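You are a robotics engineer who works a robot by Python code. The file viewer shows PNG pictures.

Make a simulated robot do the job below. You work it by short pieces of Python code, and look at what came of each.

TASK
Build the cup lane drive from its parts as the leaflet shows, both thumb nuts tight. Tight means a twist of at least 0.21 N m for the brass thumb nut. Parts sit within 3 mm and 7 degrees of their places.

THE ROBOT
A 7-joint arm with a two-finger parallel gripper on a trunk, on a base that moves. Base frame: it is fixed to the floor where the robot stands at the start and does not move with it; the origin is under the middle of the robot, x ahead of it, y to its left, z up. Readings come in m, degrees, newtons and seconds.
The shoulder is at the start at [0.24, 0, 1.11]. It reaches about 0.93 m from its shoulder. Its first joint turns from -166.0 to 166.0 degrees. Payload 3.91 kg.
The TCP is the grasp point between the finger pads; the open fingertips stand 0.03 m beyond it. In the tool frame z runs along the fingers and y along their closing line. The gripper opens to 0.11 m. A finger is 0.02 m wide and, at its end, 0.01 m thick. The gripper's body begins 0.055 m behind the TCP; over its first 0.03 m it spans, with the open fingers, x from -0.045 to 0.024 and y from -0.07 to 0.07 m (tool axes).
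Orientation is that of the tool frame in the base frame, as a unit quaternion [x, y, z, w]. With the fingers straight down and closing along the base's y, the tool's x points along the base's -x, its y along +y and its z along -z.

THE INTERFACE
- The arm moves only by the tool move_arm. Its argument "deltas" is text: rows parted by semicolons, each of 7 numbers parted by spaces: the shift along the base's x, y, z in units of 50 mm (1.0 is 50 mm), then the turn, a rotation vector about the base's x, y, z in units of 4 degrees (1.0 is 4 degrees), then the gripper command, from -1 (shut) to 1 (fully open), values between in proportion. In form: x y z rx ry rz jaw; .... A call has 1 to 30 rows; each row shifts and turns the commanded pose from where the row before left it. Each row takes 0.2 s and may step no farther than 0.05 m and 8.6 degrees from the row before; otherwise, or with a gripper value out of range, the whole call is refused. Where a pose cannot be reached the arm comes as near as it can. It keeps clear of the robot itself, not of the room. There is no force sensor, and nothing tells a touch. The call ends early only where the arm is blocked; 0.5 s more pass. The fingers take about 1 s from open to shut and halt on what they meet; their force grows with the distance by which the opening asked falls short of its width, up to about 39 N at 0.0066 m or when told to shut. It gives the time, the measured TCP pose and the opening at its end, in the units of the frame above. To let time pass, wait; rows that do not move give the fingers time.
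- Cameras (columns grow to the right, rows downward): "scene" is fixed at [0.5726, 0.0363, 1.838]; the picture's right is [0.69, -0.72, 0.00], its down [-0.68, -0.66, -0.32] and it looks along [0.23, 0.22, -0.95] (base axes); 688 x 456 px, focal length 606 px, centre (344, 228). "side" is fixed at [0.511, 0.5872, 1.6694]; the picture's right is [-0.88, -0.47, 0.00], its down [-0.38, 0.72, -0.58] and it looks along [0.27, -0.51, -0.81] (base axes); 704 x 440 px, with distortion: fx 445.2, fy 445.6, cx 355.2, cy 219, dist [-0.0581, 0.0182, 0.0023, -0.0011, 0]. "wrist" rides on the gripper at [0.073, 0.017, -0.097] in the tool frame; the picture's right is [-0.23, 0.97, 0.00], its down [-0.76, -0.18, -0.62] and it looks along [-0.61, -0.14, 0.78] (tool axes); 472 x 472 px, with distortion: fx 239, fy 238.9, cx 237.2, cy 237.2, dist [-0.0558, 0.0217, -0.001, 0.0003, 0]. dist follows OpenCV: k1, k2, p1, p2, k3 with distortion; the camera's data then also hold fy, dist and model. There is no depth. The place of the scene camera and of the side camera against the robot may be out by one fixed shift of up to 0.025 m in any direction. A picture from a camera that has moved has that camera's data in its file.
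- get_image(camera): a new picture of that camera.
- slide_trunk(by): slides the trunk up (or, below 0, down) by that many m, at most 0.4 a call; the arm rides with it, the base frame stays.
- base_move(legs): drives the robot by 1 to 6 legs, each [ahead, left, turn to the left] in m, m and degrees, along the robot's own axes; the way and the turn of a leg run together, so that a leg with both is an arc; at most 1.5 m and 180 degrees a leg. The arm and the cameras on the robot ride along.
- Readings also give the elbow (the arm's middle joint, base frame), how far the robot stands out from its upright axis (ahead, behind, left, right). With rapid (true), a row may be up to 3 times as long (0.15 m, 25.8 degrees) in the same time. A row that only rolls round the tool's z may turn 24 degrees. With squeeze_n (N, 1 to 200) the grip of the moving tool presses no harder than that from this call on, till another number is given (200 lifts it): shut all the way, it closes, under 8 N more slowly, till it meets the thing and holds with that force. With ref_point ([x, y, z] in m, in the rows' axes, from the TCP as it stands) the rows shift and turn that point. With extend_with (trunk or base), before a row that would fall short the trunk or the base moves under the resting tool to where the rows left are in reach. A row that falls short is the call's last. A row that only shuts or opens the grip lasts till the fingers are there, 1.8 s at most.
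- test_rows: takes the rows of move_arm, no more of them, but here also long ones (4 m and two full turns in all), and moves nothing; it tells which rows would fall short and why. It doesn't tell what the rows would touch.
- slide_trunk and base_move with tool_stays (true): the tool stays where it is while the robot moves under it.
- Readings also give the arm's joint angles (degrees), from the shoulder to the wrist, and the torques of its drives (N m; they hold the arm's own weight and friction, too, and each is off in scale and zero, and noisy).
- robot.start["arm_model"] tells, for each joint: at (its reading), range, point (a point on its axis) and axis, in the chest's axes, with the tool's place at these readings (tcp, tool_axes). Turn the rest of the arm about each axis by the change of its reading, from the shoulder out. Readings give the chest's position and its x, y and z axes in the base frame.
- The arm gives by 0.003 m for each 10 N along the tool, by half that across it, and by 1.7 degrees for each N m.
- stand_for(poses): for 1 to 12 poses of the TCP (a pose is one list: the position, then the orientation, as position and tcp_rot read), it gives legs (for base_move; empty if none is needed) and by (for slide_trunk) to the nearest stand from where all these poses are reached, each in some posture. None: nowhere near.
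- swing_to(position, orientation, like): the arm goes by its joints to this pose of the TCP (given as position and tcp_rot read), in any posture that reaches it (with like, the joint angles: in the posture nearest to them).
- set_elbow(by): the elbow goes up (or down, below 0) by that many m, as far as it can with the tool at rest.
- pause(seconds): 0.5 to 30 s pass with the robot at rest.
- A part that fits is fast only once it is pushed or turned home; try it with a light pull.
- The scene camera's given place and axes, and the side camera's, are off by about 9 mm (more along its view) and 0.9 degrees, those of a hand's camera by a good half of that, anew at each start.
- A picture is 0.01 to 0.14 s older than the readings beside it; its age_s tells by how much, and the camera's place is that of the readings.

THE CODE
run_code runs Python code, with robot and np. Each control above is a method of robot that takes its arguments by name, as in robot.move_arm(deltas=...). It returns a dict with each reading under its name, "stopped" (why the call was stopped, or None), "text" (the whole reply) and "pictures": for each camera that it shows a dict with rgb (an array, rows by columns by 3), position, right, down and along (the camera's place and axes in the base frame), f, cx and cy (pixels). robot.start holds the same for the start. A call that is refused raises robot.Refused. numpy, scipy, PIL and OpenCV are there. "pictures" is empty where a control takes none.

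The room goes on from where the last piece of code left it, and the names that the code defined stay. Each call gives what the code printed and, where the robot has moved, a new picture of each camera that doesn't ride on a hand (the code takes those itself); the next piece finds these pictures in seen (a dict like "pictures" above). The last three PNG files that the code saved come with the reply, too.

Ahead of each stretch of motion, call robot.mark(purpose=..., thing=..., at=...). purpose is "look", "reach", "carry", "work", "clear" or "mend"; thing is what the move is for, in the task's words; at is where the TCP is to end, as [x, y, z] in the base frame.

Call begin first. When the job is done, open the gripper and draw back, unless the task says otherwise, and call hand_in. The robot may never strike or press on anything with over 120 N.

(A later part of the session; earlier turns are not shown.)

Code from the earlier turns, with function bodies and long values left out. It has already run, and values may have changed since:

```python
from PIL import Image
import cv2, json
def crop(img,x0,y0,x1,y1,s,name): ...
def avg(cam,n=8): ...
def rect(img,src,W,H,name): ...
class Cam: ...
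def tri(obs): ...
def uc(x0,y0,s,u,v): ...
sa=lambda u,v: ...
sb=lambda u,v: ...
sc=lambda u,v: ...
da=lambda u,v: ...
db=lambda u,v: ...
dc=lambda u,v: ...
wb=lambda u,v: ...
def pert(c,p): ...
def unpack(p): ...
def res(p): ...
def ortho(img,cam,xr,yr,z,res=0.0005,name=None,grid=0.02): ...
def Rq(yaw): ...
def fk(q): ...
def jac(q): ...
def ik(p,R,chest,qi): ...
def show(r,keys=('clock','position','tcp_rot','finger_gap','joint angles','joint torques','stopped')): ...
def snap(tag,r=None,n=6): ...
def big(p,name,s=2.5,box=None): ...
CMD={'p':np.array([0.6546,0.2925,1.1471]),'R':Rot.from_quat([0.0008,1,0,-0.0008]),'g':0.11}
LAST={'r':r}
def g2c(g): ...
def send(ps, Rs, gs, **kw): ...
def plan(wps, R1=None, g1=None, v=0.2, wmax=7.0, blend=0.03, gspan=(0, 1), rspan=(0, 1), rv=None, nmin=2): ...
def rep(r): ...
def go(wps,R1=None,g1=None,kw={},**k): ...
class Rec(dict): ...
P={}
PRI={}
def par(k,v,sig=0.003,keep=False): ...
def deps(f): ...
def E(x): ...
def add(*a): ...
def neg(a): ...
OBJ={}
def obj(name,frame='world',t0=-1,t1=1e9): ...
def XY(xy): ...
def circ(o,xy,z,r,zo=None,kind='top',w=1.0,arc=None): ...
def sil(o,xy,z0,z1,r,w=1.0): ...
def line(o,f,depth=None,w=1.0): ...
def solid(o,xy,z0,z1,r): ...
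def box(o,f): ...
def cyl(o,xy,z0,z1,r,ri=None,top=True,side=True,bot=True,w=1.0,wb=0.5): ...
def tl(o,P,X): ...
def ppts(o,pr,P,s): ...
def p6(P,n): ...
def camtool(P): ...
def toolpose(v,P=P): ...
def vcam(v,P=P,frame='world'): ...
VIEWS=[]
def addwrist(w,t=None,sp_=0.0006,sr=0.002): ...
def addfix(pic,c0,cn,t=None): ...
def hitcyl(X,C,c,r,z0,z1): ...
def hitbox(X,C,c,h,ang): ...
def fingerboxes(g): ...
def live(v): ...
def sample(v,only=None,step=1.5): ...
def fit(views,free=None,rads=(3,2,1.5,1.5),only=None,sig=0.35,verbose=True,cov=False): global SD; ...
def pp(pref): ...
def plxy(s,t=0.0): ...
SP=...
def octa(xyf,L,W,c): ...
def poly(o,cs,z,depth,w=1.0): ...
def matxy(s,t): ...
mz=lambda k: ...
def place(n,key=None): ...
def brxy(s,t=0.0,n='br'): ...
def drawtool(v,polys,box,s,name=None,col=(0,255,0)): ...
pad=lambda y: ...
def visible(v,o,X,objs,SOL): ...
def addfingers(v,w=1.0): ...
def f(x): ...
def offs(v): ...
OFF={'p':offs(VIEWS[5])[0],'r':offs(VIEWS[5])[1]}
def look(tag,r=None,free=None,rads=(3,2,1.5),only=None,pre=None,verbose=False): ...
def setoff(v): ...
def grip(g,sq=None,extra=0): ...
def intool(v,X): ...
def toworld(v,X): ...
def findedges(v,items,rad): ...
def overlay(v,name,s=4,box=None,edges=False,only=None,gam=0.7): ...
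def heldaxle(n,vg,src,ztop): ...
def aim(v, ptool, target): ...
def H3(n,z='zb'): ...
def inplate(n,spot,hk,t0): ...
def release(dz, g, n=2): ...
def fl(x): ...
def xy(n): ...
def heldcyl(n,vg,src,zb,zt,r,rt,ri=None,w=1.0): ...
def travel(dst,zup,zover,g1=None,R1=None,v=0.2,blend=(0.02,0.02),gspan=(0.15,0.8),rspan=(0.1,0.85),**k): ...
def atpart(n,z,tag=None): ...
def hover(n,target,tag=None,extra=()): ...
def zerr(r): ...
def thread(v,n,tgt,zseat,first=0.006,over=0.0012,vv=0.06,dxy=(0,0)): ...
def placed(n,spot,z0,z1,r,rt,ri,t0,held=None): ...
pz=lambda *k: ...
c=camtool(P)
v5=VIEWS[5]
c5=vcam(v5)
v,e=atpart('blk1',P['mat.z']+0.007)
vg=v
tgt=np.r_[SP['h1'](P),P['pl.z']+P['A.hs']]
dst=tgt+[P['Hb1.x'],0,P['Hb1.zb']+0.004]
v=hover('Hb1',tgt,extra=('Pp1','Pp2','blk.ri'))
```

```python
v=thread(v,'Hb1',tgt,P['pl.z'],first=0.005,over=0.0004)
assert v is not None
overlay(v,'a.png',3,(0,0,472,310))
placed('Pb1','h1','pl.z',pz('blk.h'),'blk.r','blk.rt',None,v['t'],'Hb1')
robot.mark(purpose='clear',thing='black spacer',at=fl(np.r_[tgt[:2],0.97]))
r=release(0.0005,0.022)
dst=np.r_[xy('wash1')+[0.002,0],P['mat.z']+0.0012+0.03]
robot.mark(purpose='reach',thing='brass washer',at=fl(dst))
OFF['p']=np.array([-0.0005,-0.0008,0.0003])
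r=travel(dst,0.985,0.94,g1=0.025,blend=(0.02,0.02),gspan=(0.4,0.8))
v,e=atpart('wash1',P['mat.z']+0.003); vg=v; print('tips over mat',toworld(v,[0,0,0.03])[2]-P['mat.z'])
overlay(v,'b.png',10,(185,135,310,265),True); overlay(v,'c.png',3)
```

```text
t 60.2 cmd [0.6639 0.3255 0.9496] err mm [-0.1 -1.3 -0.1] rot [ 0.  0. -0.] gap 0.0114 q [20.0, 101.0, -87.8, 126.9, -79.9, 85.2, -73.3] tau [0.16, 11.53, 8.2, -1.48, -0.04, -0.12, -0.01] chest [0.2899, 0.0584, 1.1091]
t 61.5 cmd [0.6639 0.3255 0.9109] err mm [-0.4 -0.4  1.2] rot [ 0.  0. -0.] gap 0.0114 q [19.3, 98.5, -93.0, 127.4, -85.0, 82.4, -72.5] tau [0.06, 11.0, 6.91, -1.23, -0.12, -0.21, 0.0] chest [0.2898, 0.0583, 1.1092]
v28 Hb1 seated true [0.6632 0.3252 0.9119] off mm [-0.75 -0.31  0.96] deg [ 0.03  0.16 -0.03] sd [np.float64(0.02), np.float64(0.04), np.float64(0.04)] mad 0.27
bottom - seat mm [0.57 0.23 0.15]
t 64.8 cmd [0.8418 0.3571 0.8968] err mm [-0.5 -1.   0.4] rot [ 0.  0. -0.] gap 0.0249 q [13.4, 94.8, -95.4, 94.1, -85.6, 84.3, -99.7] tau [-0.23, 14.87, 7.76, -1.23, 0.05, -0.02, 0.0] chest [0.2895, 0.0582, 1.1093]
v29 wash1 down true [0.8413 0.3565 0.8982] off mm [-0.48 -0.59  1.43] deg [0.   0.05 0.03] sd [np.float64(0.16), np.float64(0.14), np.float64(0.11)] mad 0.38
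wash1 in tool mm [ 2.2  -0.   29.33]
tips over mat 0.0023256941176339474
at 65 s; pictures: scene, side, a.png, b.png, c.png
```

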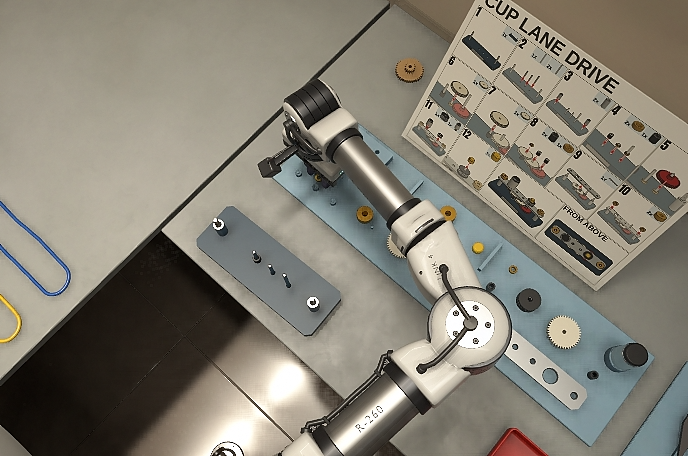

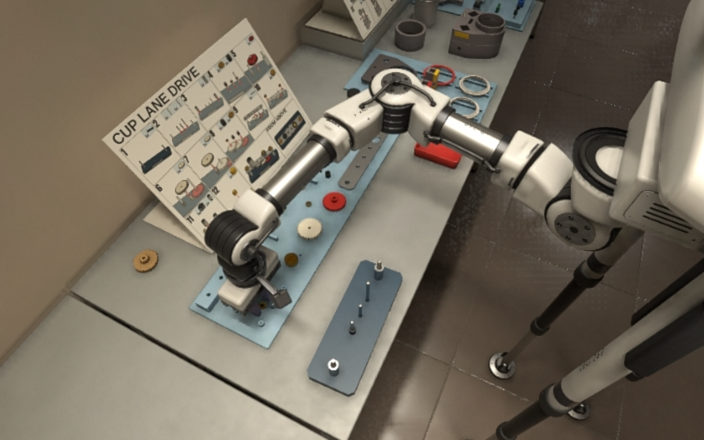

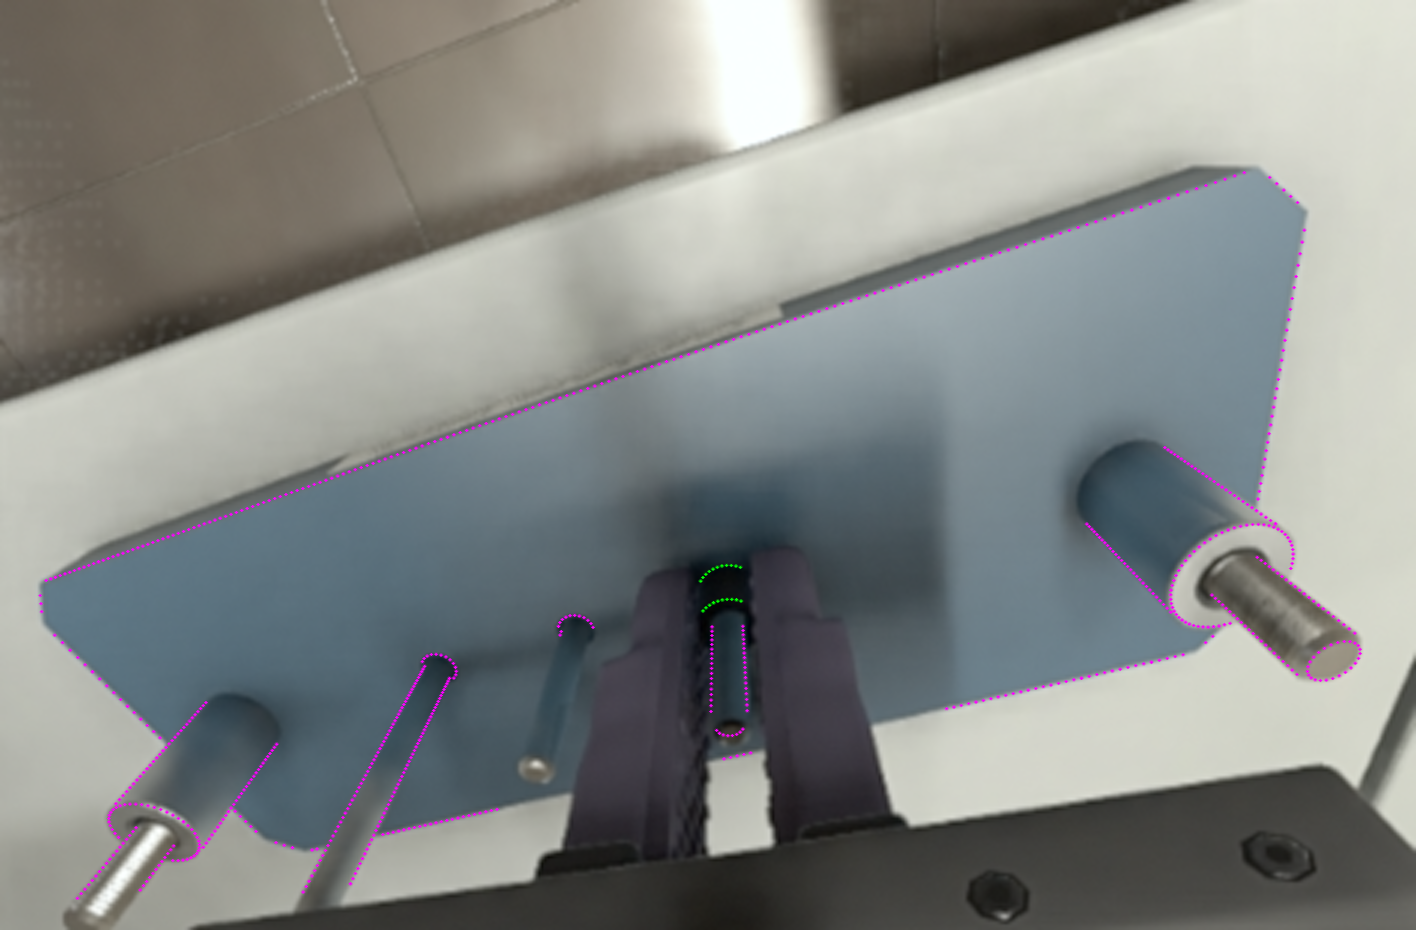

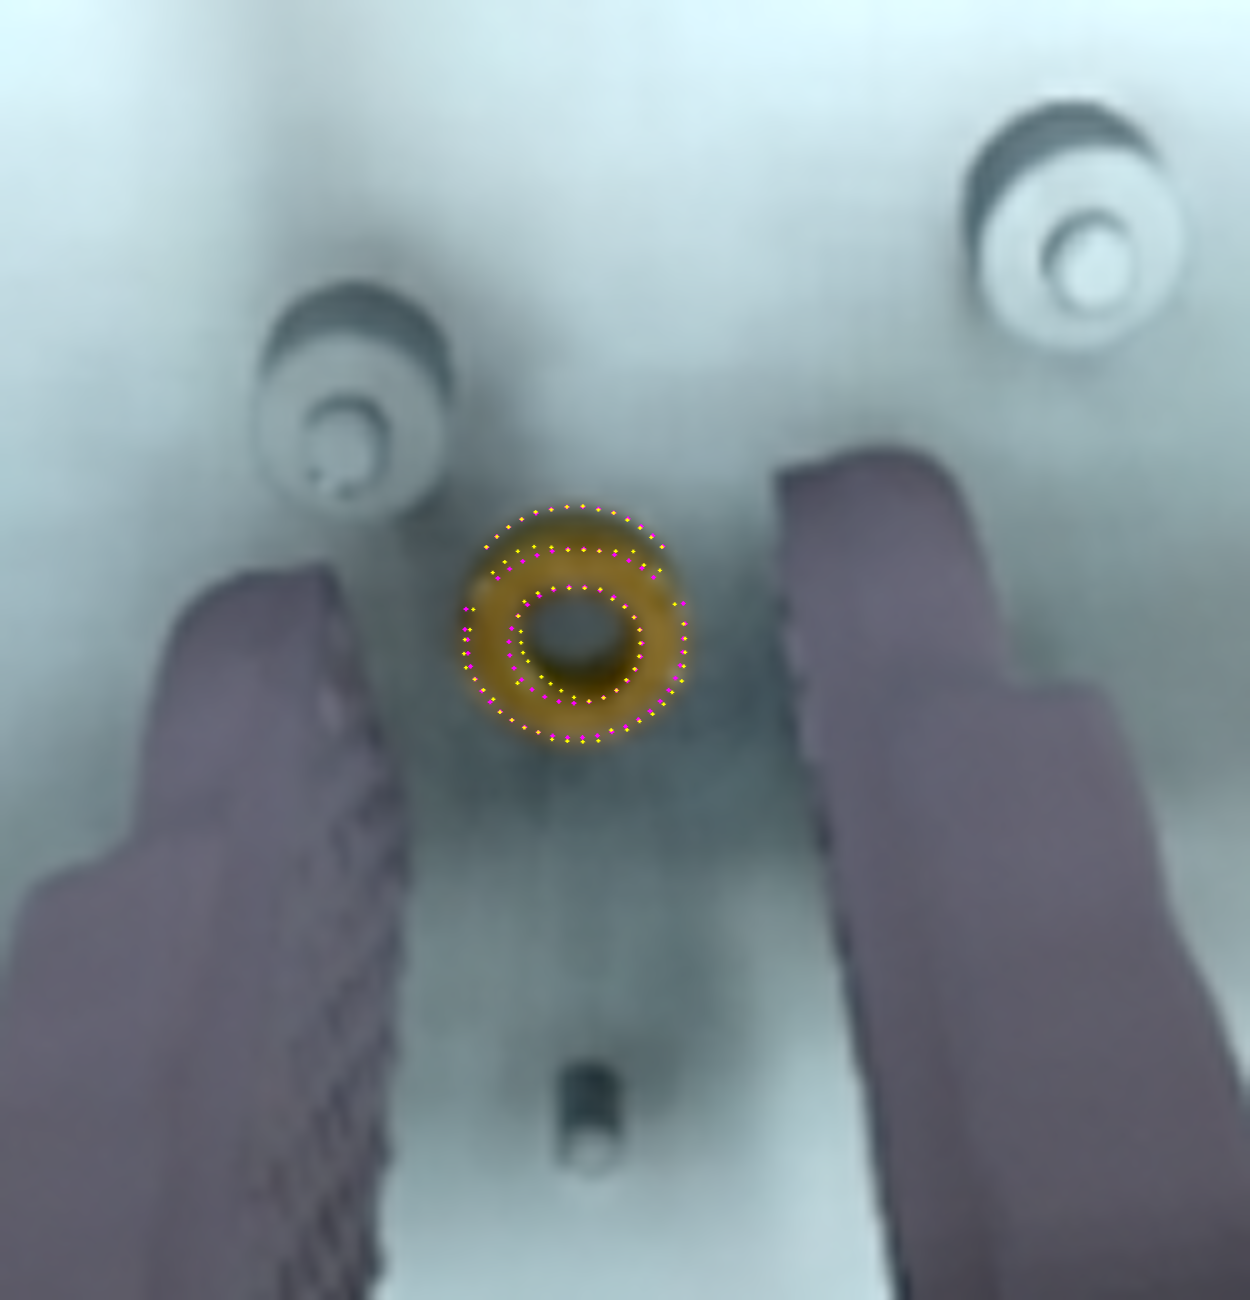

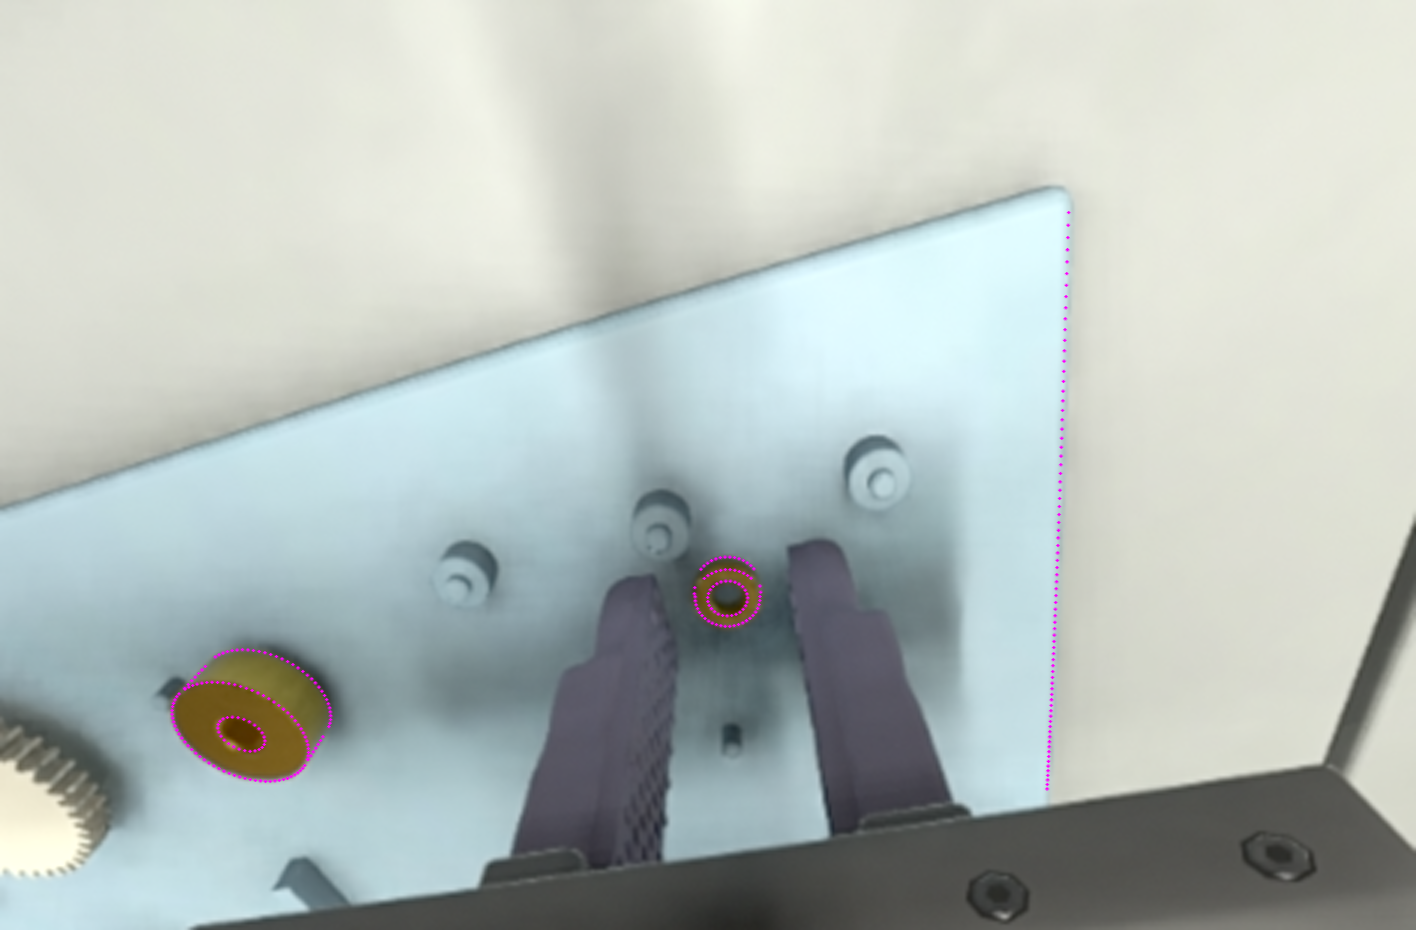

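```python
p=CMD['p']+[0,0,0.0013]
r=send([p,p],[CMD['R']]*2,[CMD['g'],0.0]); rep(r)
OBJ['wash1']['t1']=v['t']
def pre(u): 
    heldcyl('Hw1',vg,'wash1',P['mat.z'],P['mat.z']+P['wash.h'],'wash.r','wash.rt','wash.ri'); PRI['Hw1.zb']=(P['Hw1.zb'],0.0002)
v=look('wash1 gripped',pre=pre,free=lambda k:k in('Hw1.x','Hw1.y')); pp('Hw1')
overlay(v,'a.png',10,(185,135,310,265),True)
print('hand rose',toolpose(v)[0]-toolpose(vg)[0])
```

```text
t 65.7 cmd [0.8418 0.3571 0.8981] err mm [-0.5 -0.9 -0.9] rot [ 0.  0. -0.] gap 0.0128 q [13.4, 94.8, -95.4, 94.2, -85.6, 84.3, -99.7] tau [0.33, 15.85, 9.21, -1.06, 0.07, -0.05, -0.04] chest [0.2899, 0.0584, 1.1091]
v30 wash1 gripped true [0.8413 0.3567 0.8981] off mm [-0.46 -0.44  0.06] deg [-0.02  0.05  0.04] sd [np.float64(0.16), np.float64(0.14), np.float64(0.12)] mad 0.37
Hw1.x=2.15(0.06)  Hw1.y=-0.24(0.09)  Hw1.zb=32.33(0.00)  Hw1.tx=-0.88(0.00)  Hw1.ty=0.00(0.00)
hand rose [ 0.      0.0001 -0.0001]
at 66 s; pictures: scene, side, a.png
```

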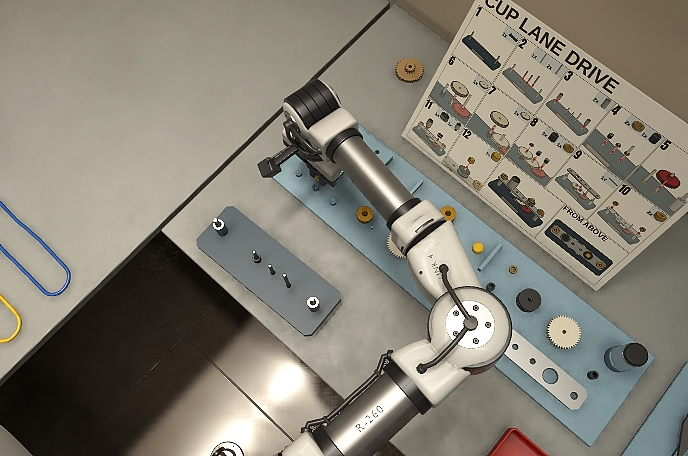

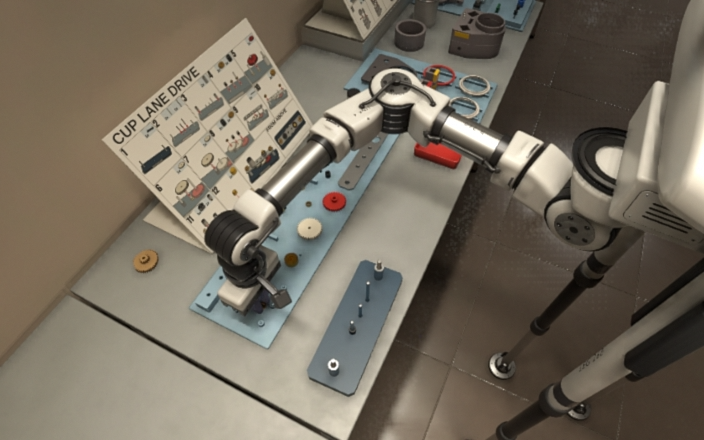

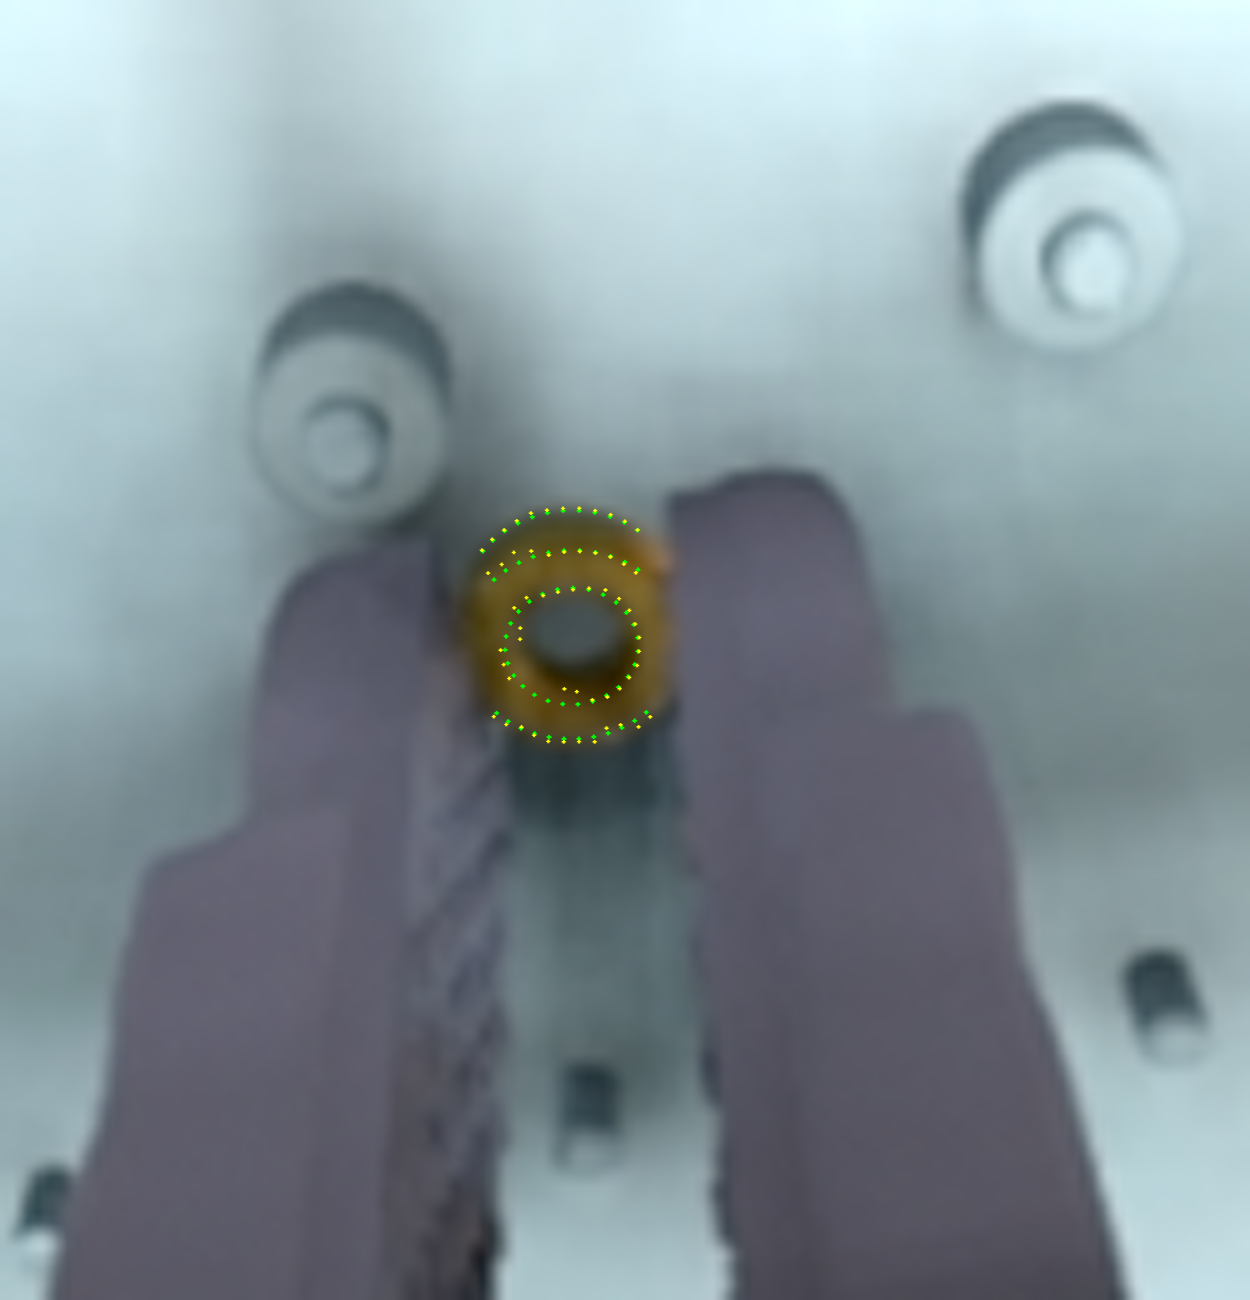

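```python
TIP=0.0323
def carry_thread(n,spot,ztop,zseat,thing,zup=0.955,zover=0.985,first=0.005,over=0.0003,extra=(),off=(-0.0009,-0.0004,0.0002),R1=None,img=True):
    global v,tgt
    tgt=np.r_[SP[spot](P),P['pl.z']+ztop]
    Rf=(R1 or CMD['R']).as_matrix()
    dst=tgt+[0,0,0.004]-Rf@H3(n)
    robot.mark(purpose='carry',thing=thing,at=fl(dst-[0,0,0.004+ztop-zseat]))
    OFF['p']=np.array(off)
    r=travel(dst,zup,max(zover,dst[2]+0.025),blend=(0.025,0.014),R1=R1)
    v=hover(n,tgt,extra=extra)
    overlay(v,'a.png',10,(185,135,310,265),True)
    d=toworld(v,H3(n))-tgt
    assert np.linalg.norm(d[:2])<0.002 and LAST['r']['finger_gap']>0.008
    assert np.median(np.abs(np.concatenate([i['r'][i['wt']>0.3] for i in v['items'] if i['o']['name']==n])))<0.4
    u=thread(v,n,tgt,P['pl.z']+zseat,first=first,over=over)
    assert u is not None
    v=u; overlay(v,'b.png',3)
carry_thread('Hw1','h2',P['A.hs'],0,'brass washer')
```

```text
t 67.9 cmd [0.6682 0.2917 0.9571] err mm [-0.7 -0.6  0.6] rot [ 0.  0. -0.] gap 0.0127 q [26.3, 101.1, -85.7, 130.3, -78.7, 86.1, -76.0] tau [0.38, 10.87, 7.59, -1.7, -0.04, -0.12, -0.01] chest [0.2899, 0.0596, 1.1083]
v31 Hw1 hover true [0.6673 0.2913 0.9579] off mm [-0.91 -0.35  0.85] deg [-0.    0.09 -0.02] sd [np.float64(0.05), np.float64(0.06), np.float64(0.05)] mad 0.25
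Hw1.x=2.23(0.12)  Hw1.y=-0.15(0.09)  Hw1.zb=32.29(0.20)  Hw1.tx=-0.51(3.97)  Hw1.ty=-0.02(2.00)
bottom - target mm [-0.13  0.14  4.69]
t 68.8 cmd [0.6684 0.2915 0.9474] err mm [-0.6 -0.   0.1] rot [ 0.  0. -0.] gap 0.0127 q [26.1, 100.5, -87.2, 130.5, -80.1, 85.3, -75.8] tau [0.45, 11.22, 7.94, -1.52, -0.02, -0.12, -0.03] chest [0.2899, 0.0596, 1.1083]
t 70.1 cmd [0.6684 0.2915 0.9088] err mm [0.  0.7 1.5] rot [ 0.  0. -0.] gap 0.0127 q [25.5, 98.2, -92.6, 131.0, -85.5, 82.7, -75.0] tau [-0.35, 10.61, 6.31, -1.05, 0.06, -0.27, -0.07] chest [0.2896, 0.0594, 1.1085]
v32 Hw1 seated true [0.6675 0.2912 0.9102] off mm [-0.85 -0.36  1.4 ] deg [0.04 0.15 0.02] sd [np.float64(0.03), np.float64(0.03), np.float64(0.06)] mad 0.24
bottom - seat mm [0.03 0.01 0.26]
at 70 s; pictures: scene, side, a.png, b.png
```

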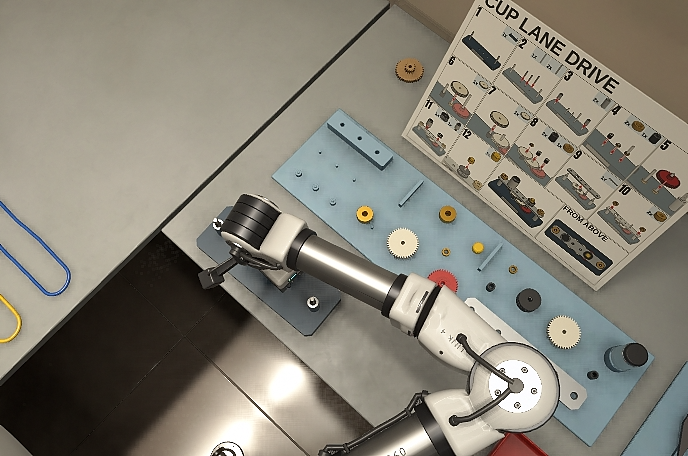

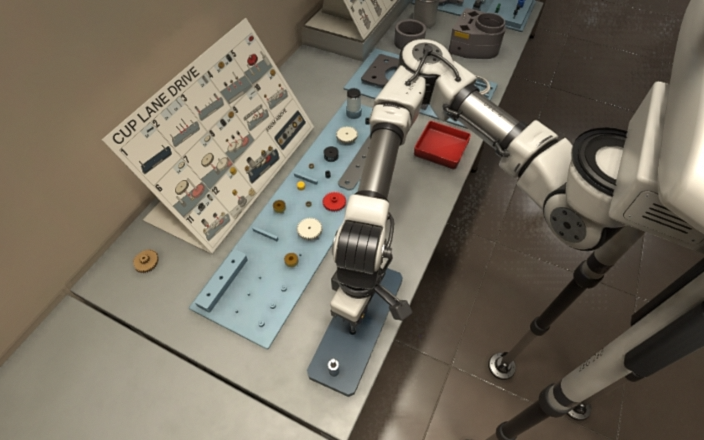

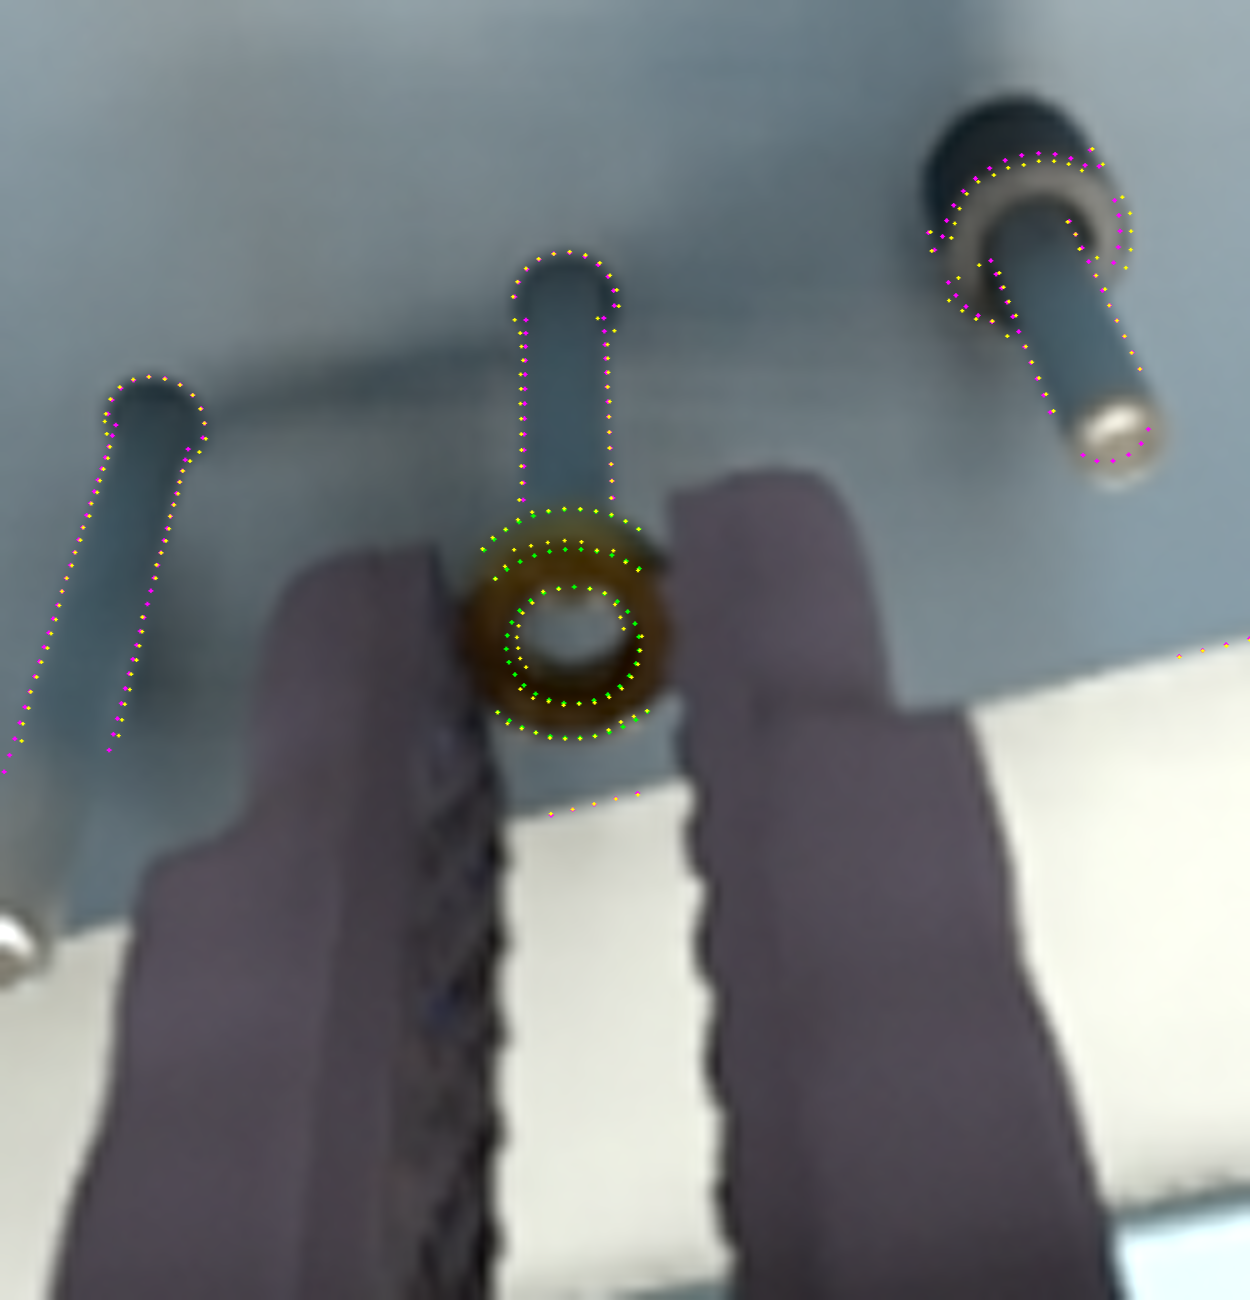

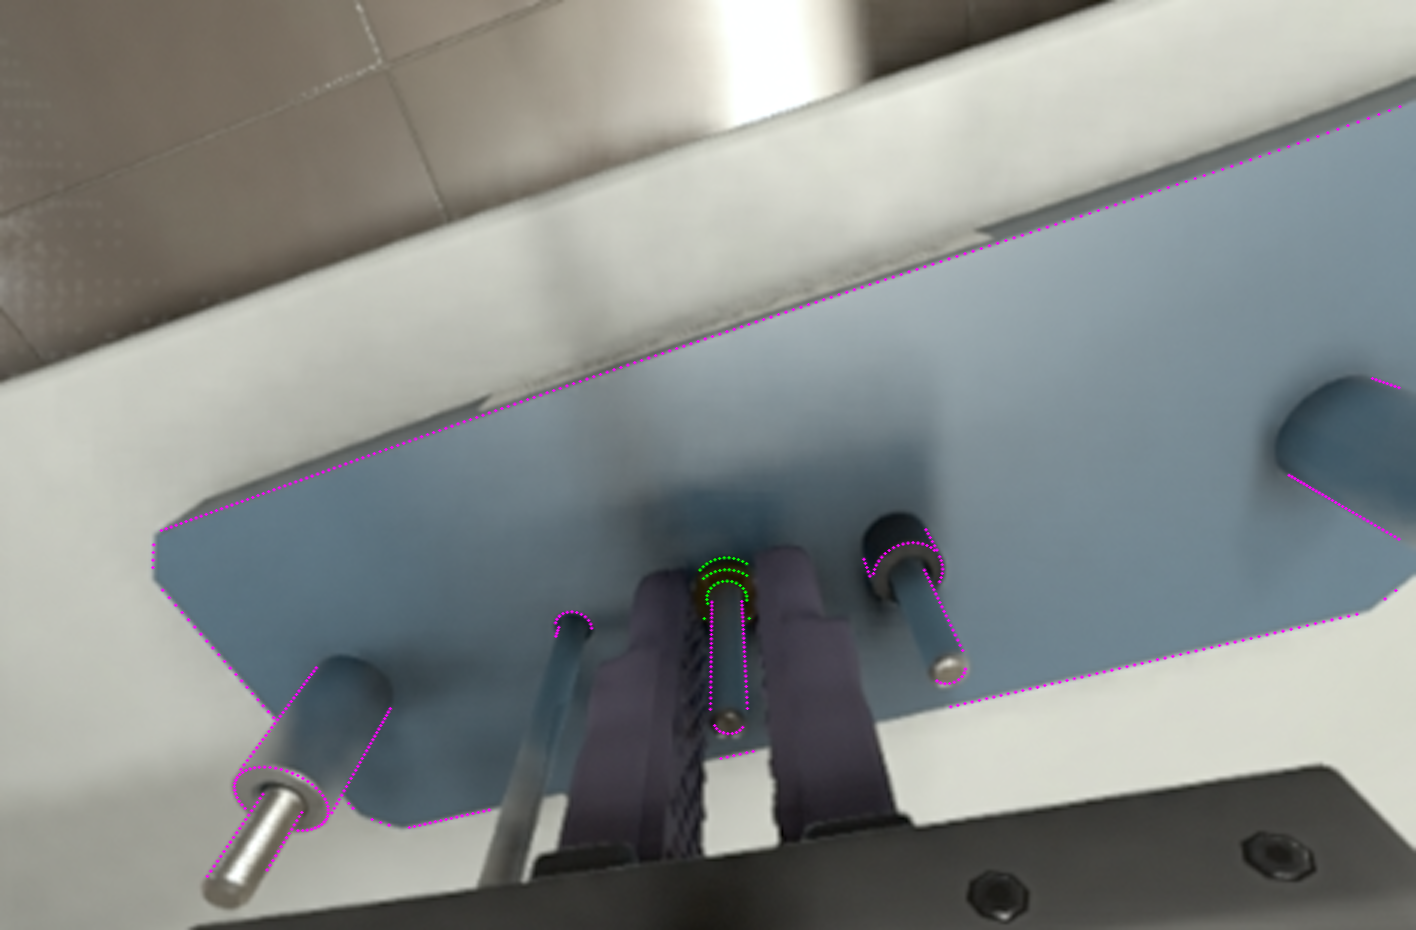

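```python
placed('Pw1','h2','pl.z',pz('wash.h'),'wash.r','wash.rt',None,v['t'],'Hw1')
def tile(vs,X,rad=22,s=9,name='a.png',cols=4,**k):
    ims=[]
    for u in vs:
        c=vcam(u).proj(np.asarray(X(u) if callable(X) else X)); x0=int(np.clip(round(c[0])-rad,0,u['img'].shape[1]-2*rad)); y0=int(np.clip(round(c[1])-rad,0,u['img'].shape[0]-2*rad))
        a=overlay(u,None,s,(x0,y0,x0+2*rad,y0+2*rad),**k); cv2.putText(a,u['n'],(5,20),0,0.7,(255,0,0),2); ims.append(a)
    while len(ims)%cols: ims.append(np.zeros_like(ims[0]))
    Image.fromarray(np.vstack([np.hstack(ims[i:i+cols]) for i in range(0,len(ims),cols)])).save(name)
print(P['A.hs'],P['A1.tx'],P['A1.ty'])
tile([VIEWS[i] for i in(15,16,18,21,22,24,31,32)],np.r_[SP['h1'](P),P['pl.z']+P['A.hs']-0.005])
```

```text
0.04324841240505446 0.0015744926263858117 -0.0009911499050828233
at 70 s; pictures: a.png
```

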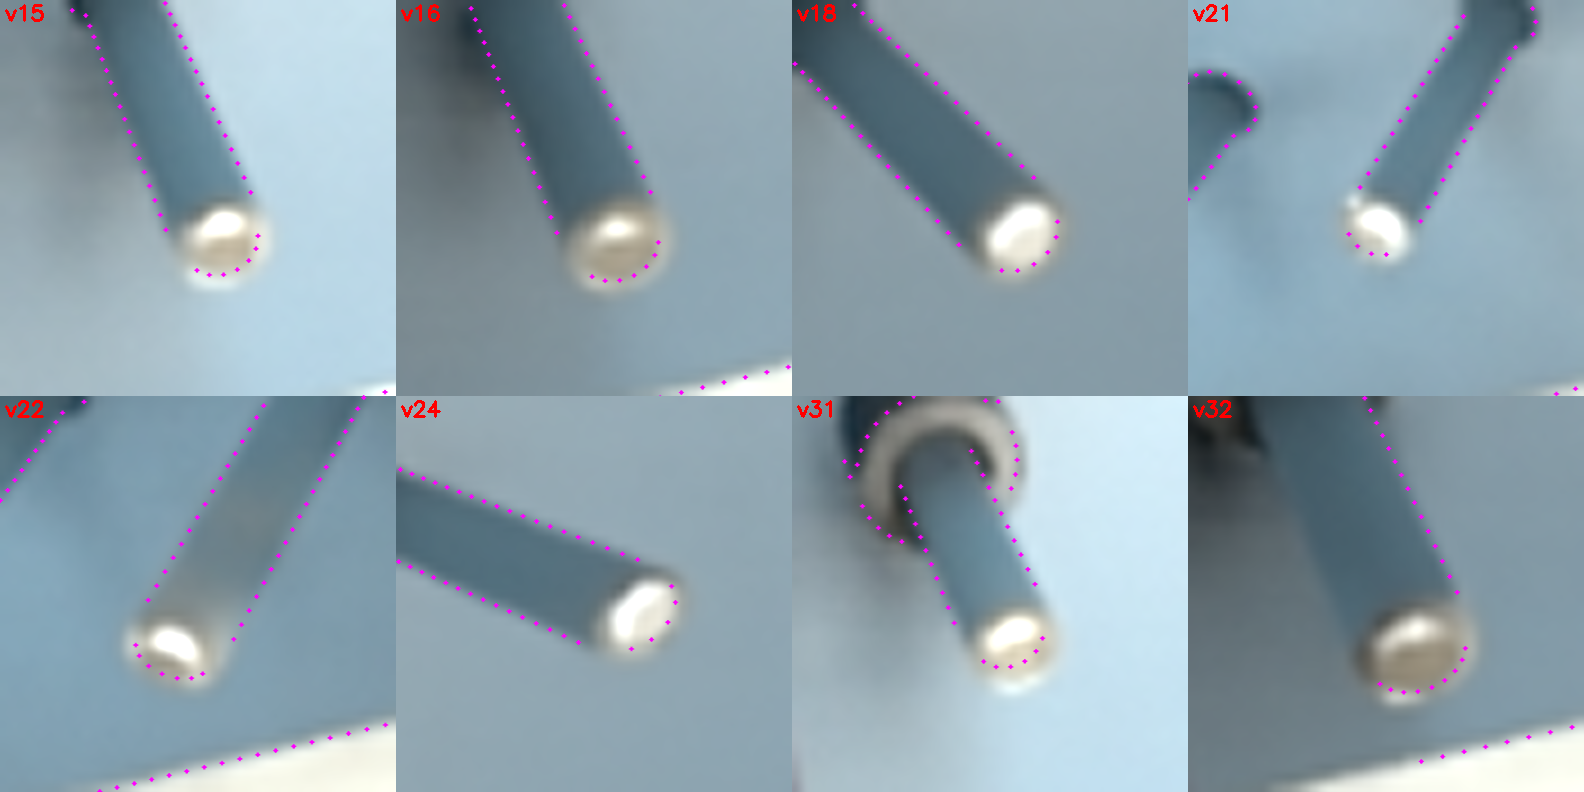

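```python
P['A.hs']=0.0438; PRI['A.hs']=(0.0438,0.0002)
robot.mark(purpose='clear',thing='brass washer',at=fl(np.r_[tgt[:2],0.99]))
r=release(0.001,0.022)
dst=np.r_[xy('wash2'),P['mat.z']+TIP+0.0006]
robot.mark(purpose='reach',thing='second brass washer',at=fl(dst))
OFF['p']=np.array([-0.0005,-0.0007,0.0002])
r=travel(dst,1.01,0.95,g1=0.026,blend=(0.02,0.025),gspan=(0.4,0.8))
v,e=atpart('wash2',P['mat.z']+0.003); vg=v; print('tips over mat',toworld(v,[0,0,TIP])[2]-P['mat.z'])
overlay(v,'b.png',10,(185,135,310,265),True); overlay(v,'c.png',3)
```

```text
t 74.4 cmd [0.8889 0.1102 0.8986] err mm [ 0.1 -0.4 -0.8] rot [-0.11 -0.11 -0.  ] gap 0.0252 q [45.6, 92.3, -92.5, 103.2, -88.5, 87.1, -122.5] tau [0.85, 14.73, 9.27, -0.5, -0.02, -0.1, -0.02] chest [0.2899, 0.0596, 1.1083]
v33 wash2 down true [0.889  0.1099 0.8986] off mm [ 0.09 -0.36  0.01] deg [-0.11 -0.05 -0.03] sd [np.float64(0.05), np.float64(0.05), np.float64(0.09)] mad 0.25
wash2 in tool mm [ 0.55 -0.08 29.71]
tips over mat 0.0004054230447426699
at 74 s; pictures: scene, side, b.png, c.png
```

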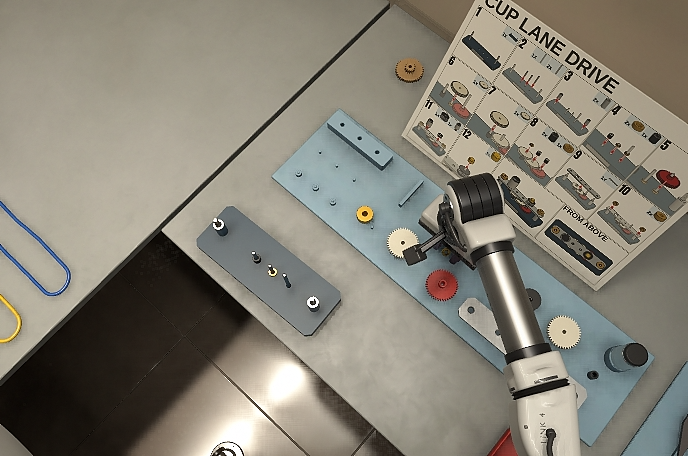

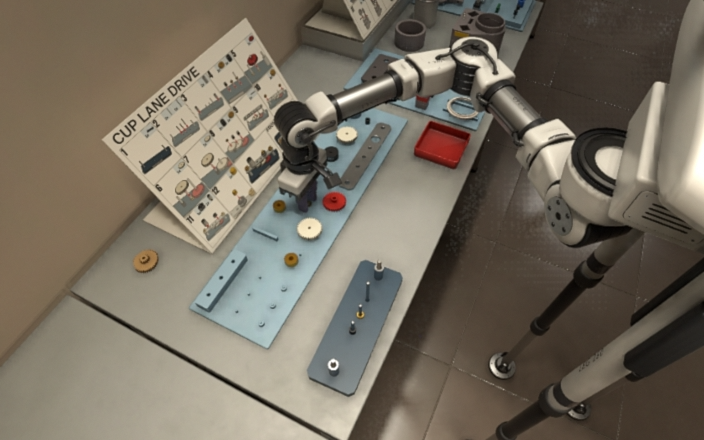

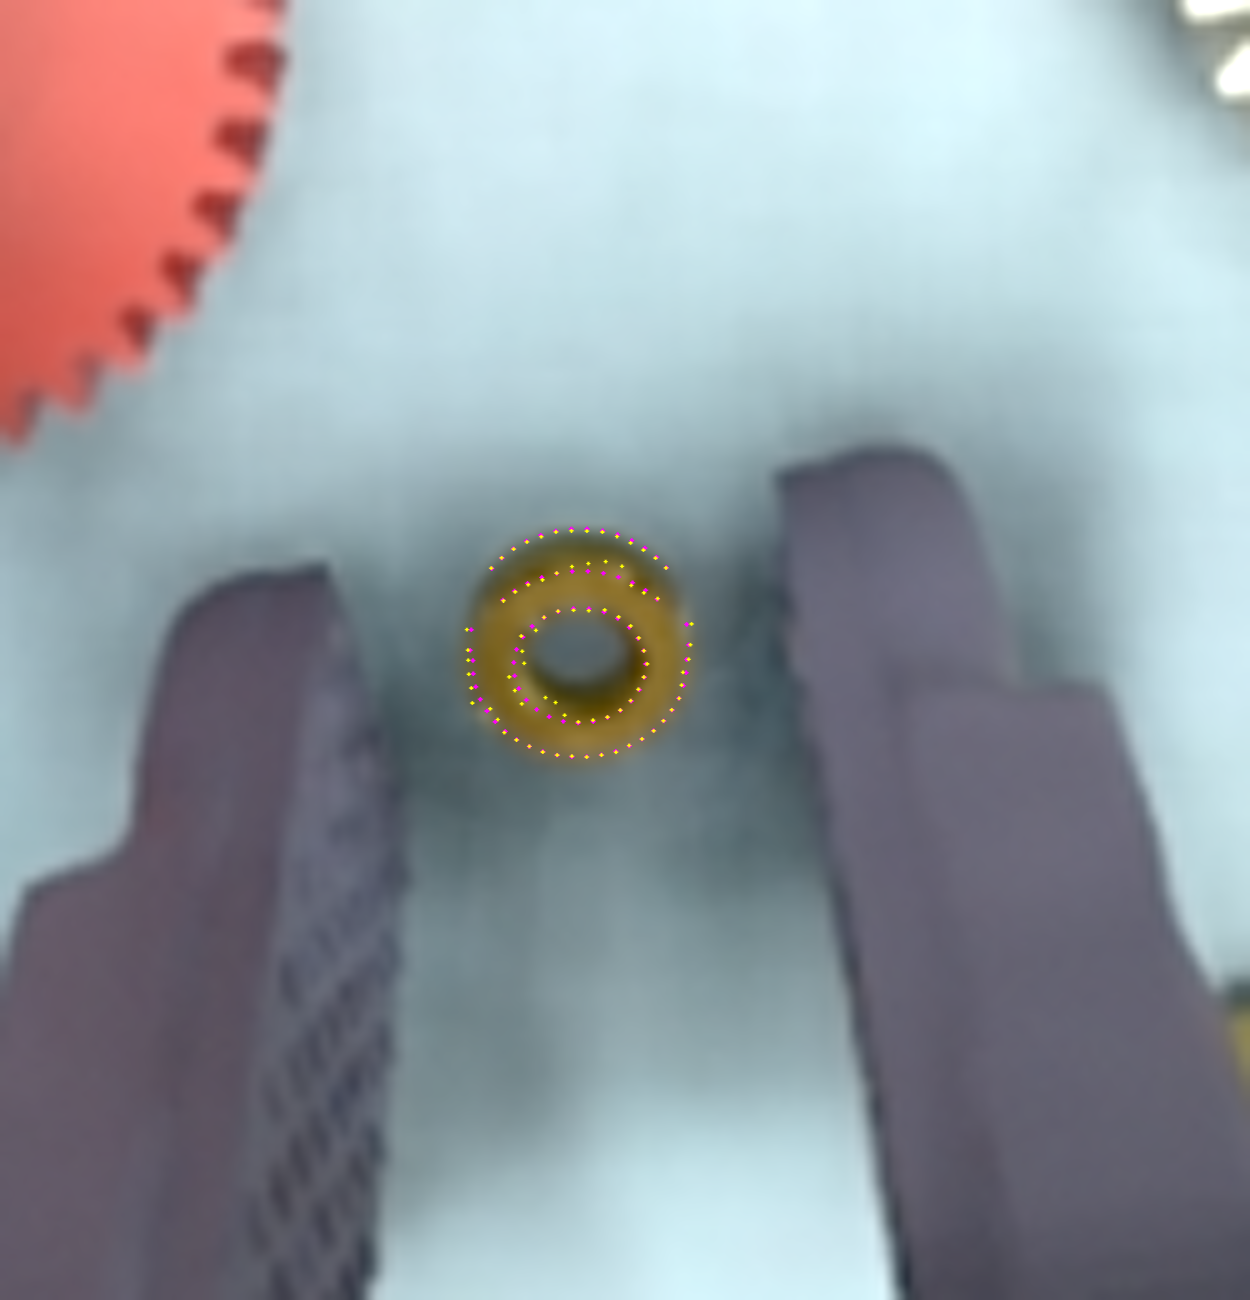

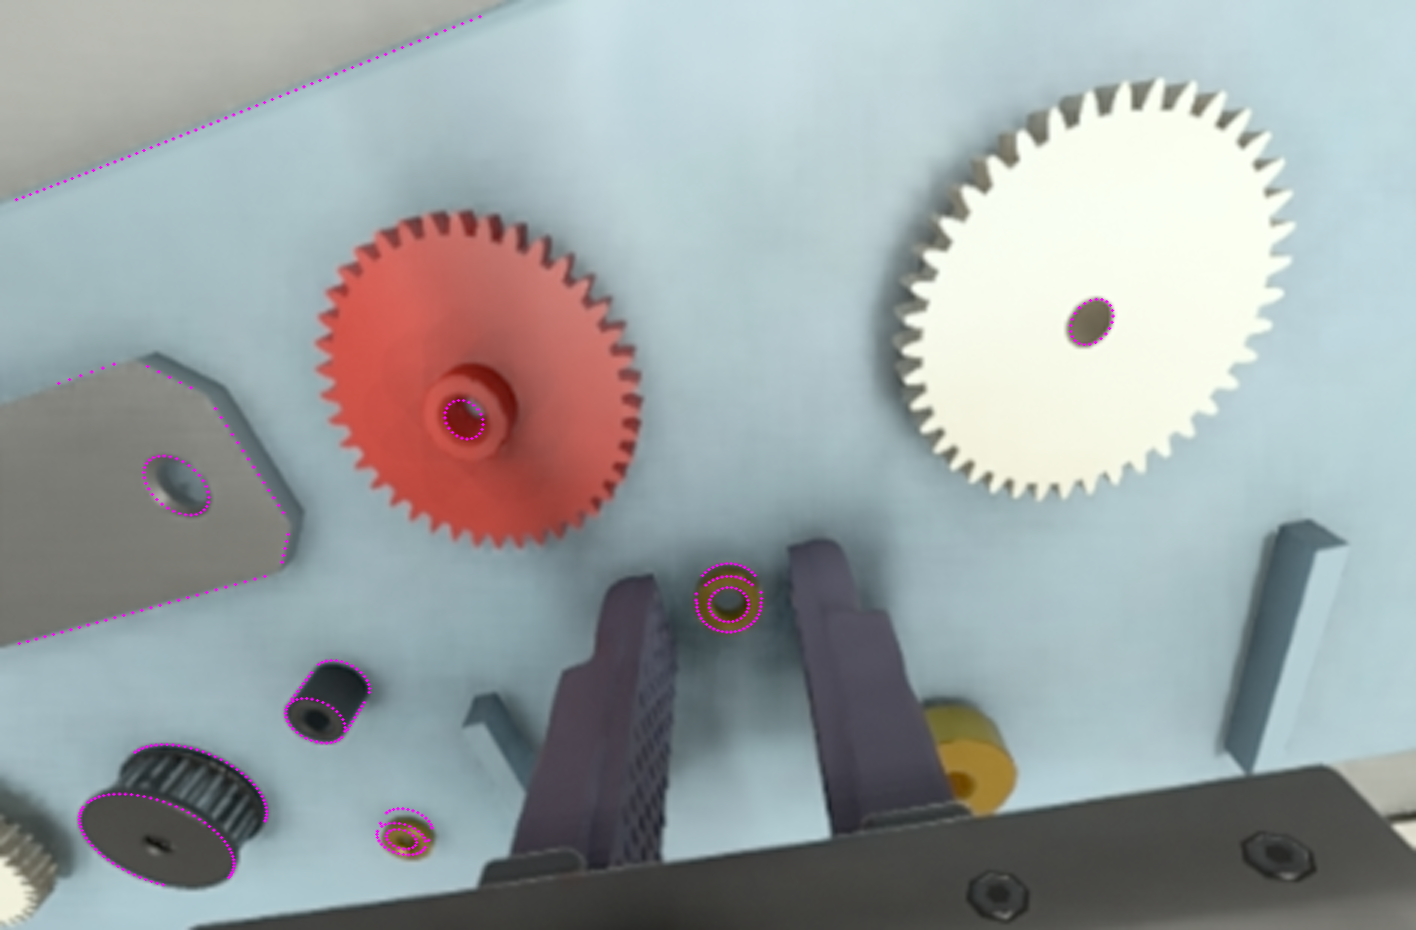

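```python
vgear=v
r=grip(0.0)
heldcyl('Hw2',vg,'wash2',P['mat.z'],P['mat.z']+P['wash.h'],'wash.r','wash.rt','wash.ri')
P['A.hl']=0.0695
carry_thread('Hw2','h3',P['A.hl'],0,'second brass washer',zup=0.975,zover=1.01,over=0.0)
```

```text
t 75.2 cmd [0.8889 0.1102 0.8986] err mm [ 0.1 -0.4 -0.8] rot [-0.11 -0.11 -0.  ] gap 0.0116 q [45.6, 92.3, -92.5, 103.2, -88.5, 87.1, -122.5] tau [0.41, 14.84, 9.34, -0.73, 0.05, -0.01, -0.06] chest [0.2899, 0.0596, 1.1083]
t 78.2 cmd [0.6692 0.2579 0.9837] err mm [-0.4  0.6 -0.1] rot [-0.11 -0.11 -0.  ] gap 0.0115 q [32.7, 102.5, -81.2, 132.8, -75.0, 88.0, -79.2] tau [0.29, 10.74, 7.53, -2.19, -0.02, -0.04, -0.05] chest [0.2894, 0.059, 1.1111]
v34 Hw2 hover true [0.6688 0.2583 0.9839] off mm [-0.42  0.41  0.24] deg [-0.1  -0.06  0.01] sd [np.float64(0.1), np.float64(0.07), np.float64(0.09)] mad 0.21
Hw2.x=0.49(0.08)  Hw2.y=-0.25(0.10)  Hw2.zb=32.69(0.10)  Hw2.tx=0.98(3.97)  Hw2.ty=-0.02(2.00)
bottom - target mm [0.58 0.6  4.05]
t 79.2 cmd [0.6686 0.2573 0.9747] err mm [ 1.5 -0.1  0.9] rot [-0.11  0.   -0.  ] gap 0.0115 q [32.7, 101.9, -82.6, 133.4, -76.3, 87.3, -79.0] tau [0.35, 10.8, 7.6, -2.0, -0.03, -0.1, -0.06] chest [0.2895, 0.059, 1.1111]
t 81.1 cmd [0.6686 0.2573 0.9102] err mm [-0.8 -0.8 -0.6] rot [-0.11 -0.11 -0.  ] gap 0.0115 q [31.7, 98.1, -92.4, 134.7, -86.0, 82.8, -77.5] tau [-0.15, 10.84, 7.0, -0.84, 0.01, -0.17, -0.01] chest [0.2895, 0.0589, 1.1111]
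v35 Hw2 seated true [0.6681 0.2574 0.9105] off mm [-0.47  0.18  0.32] deg [-0.19  0.05  0.  ] sd [np.float64(0.03), np.float64(0.02), np.float64(0.05)] mad 0.28
bottom - seat mm [-0.11 -0.28  0.08]
at 81 s; pictures: scene, side, a.png, b.png
```

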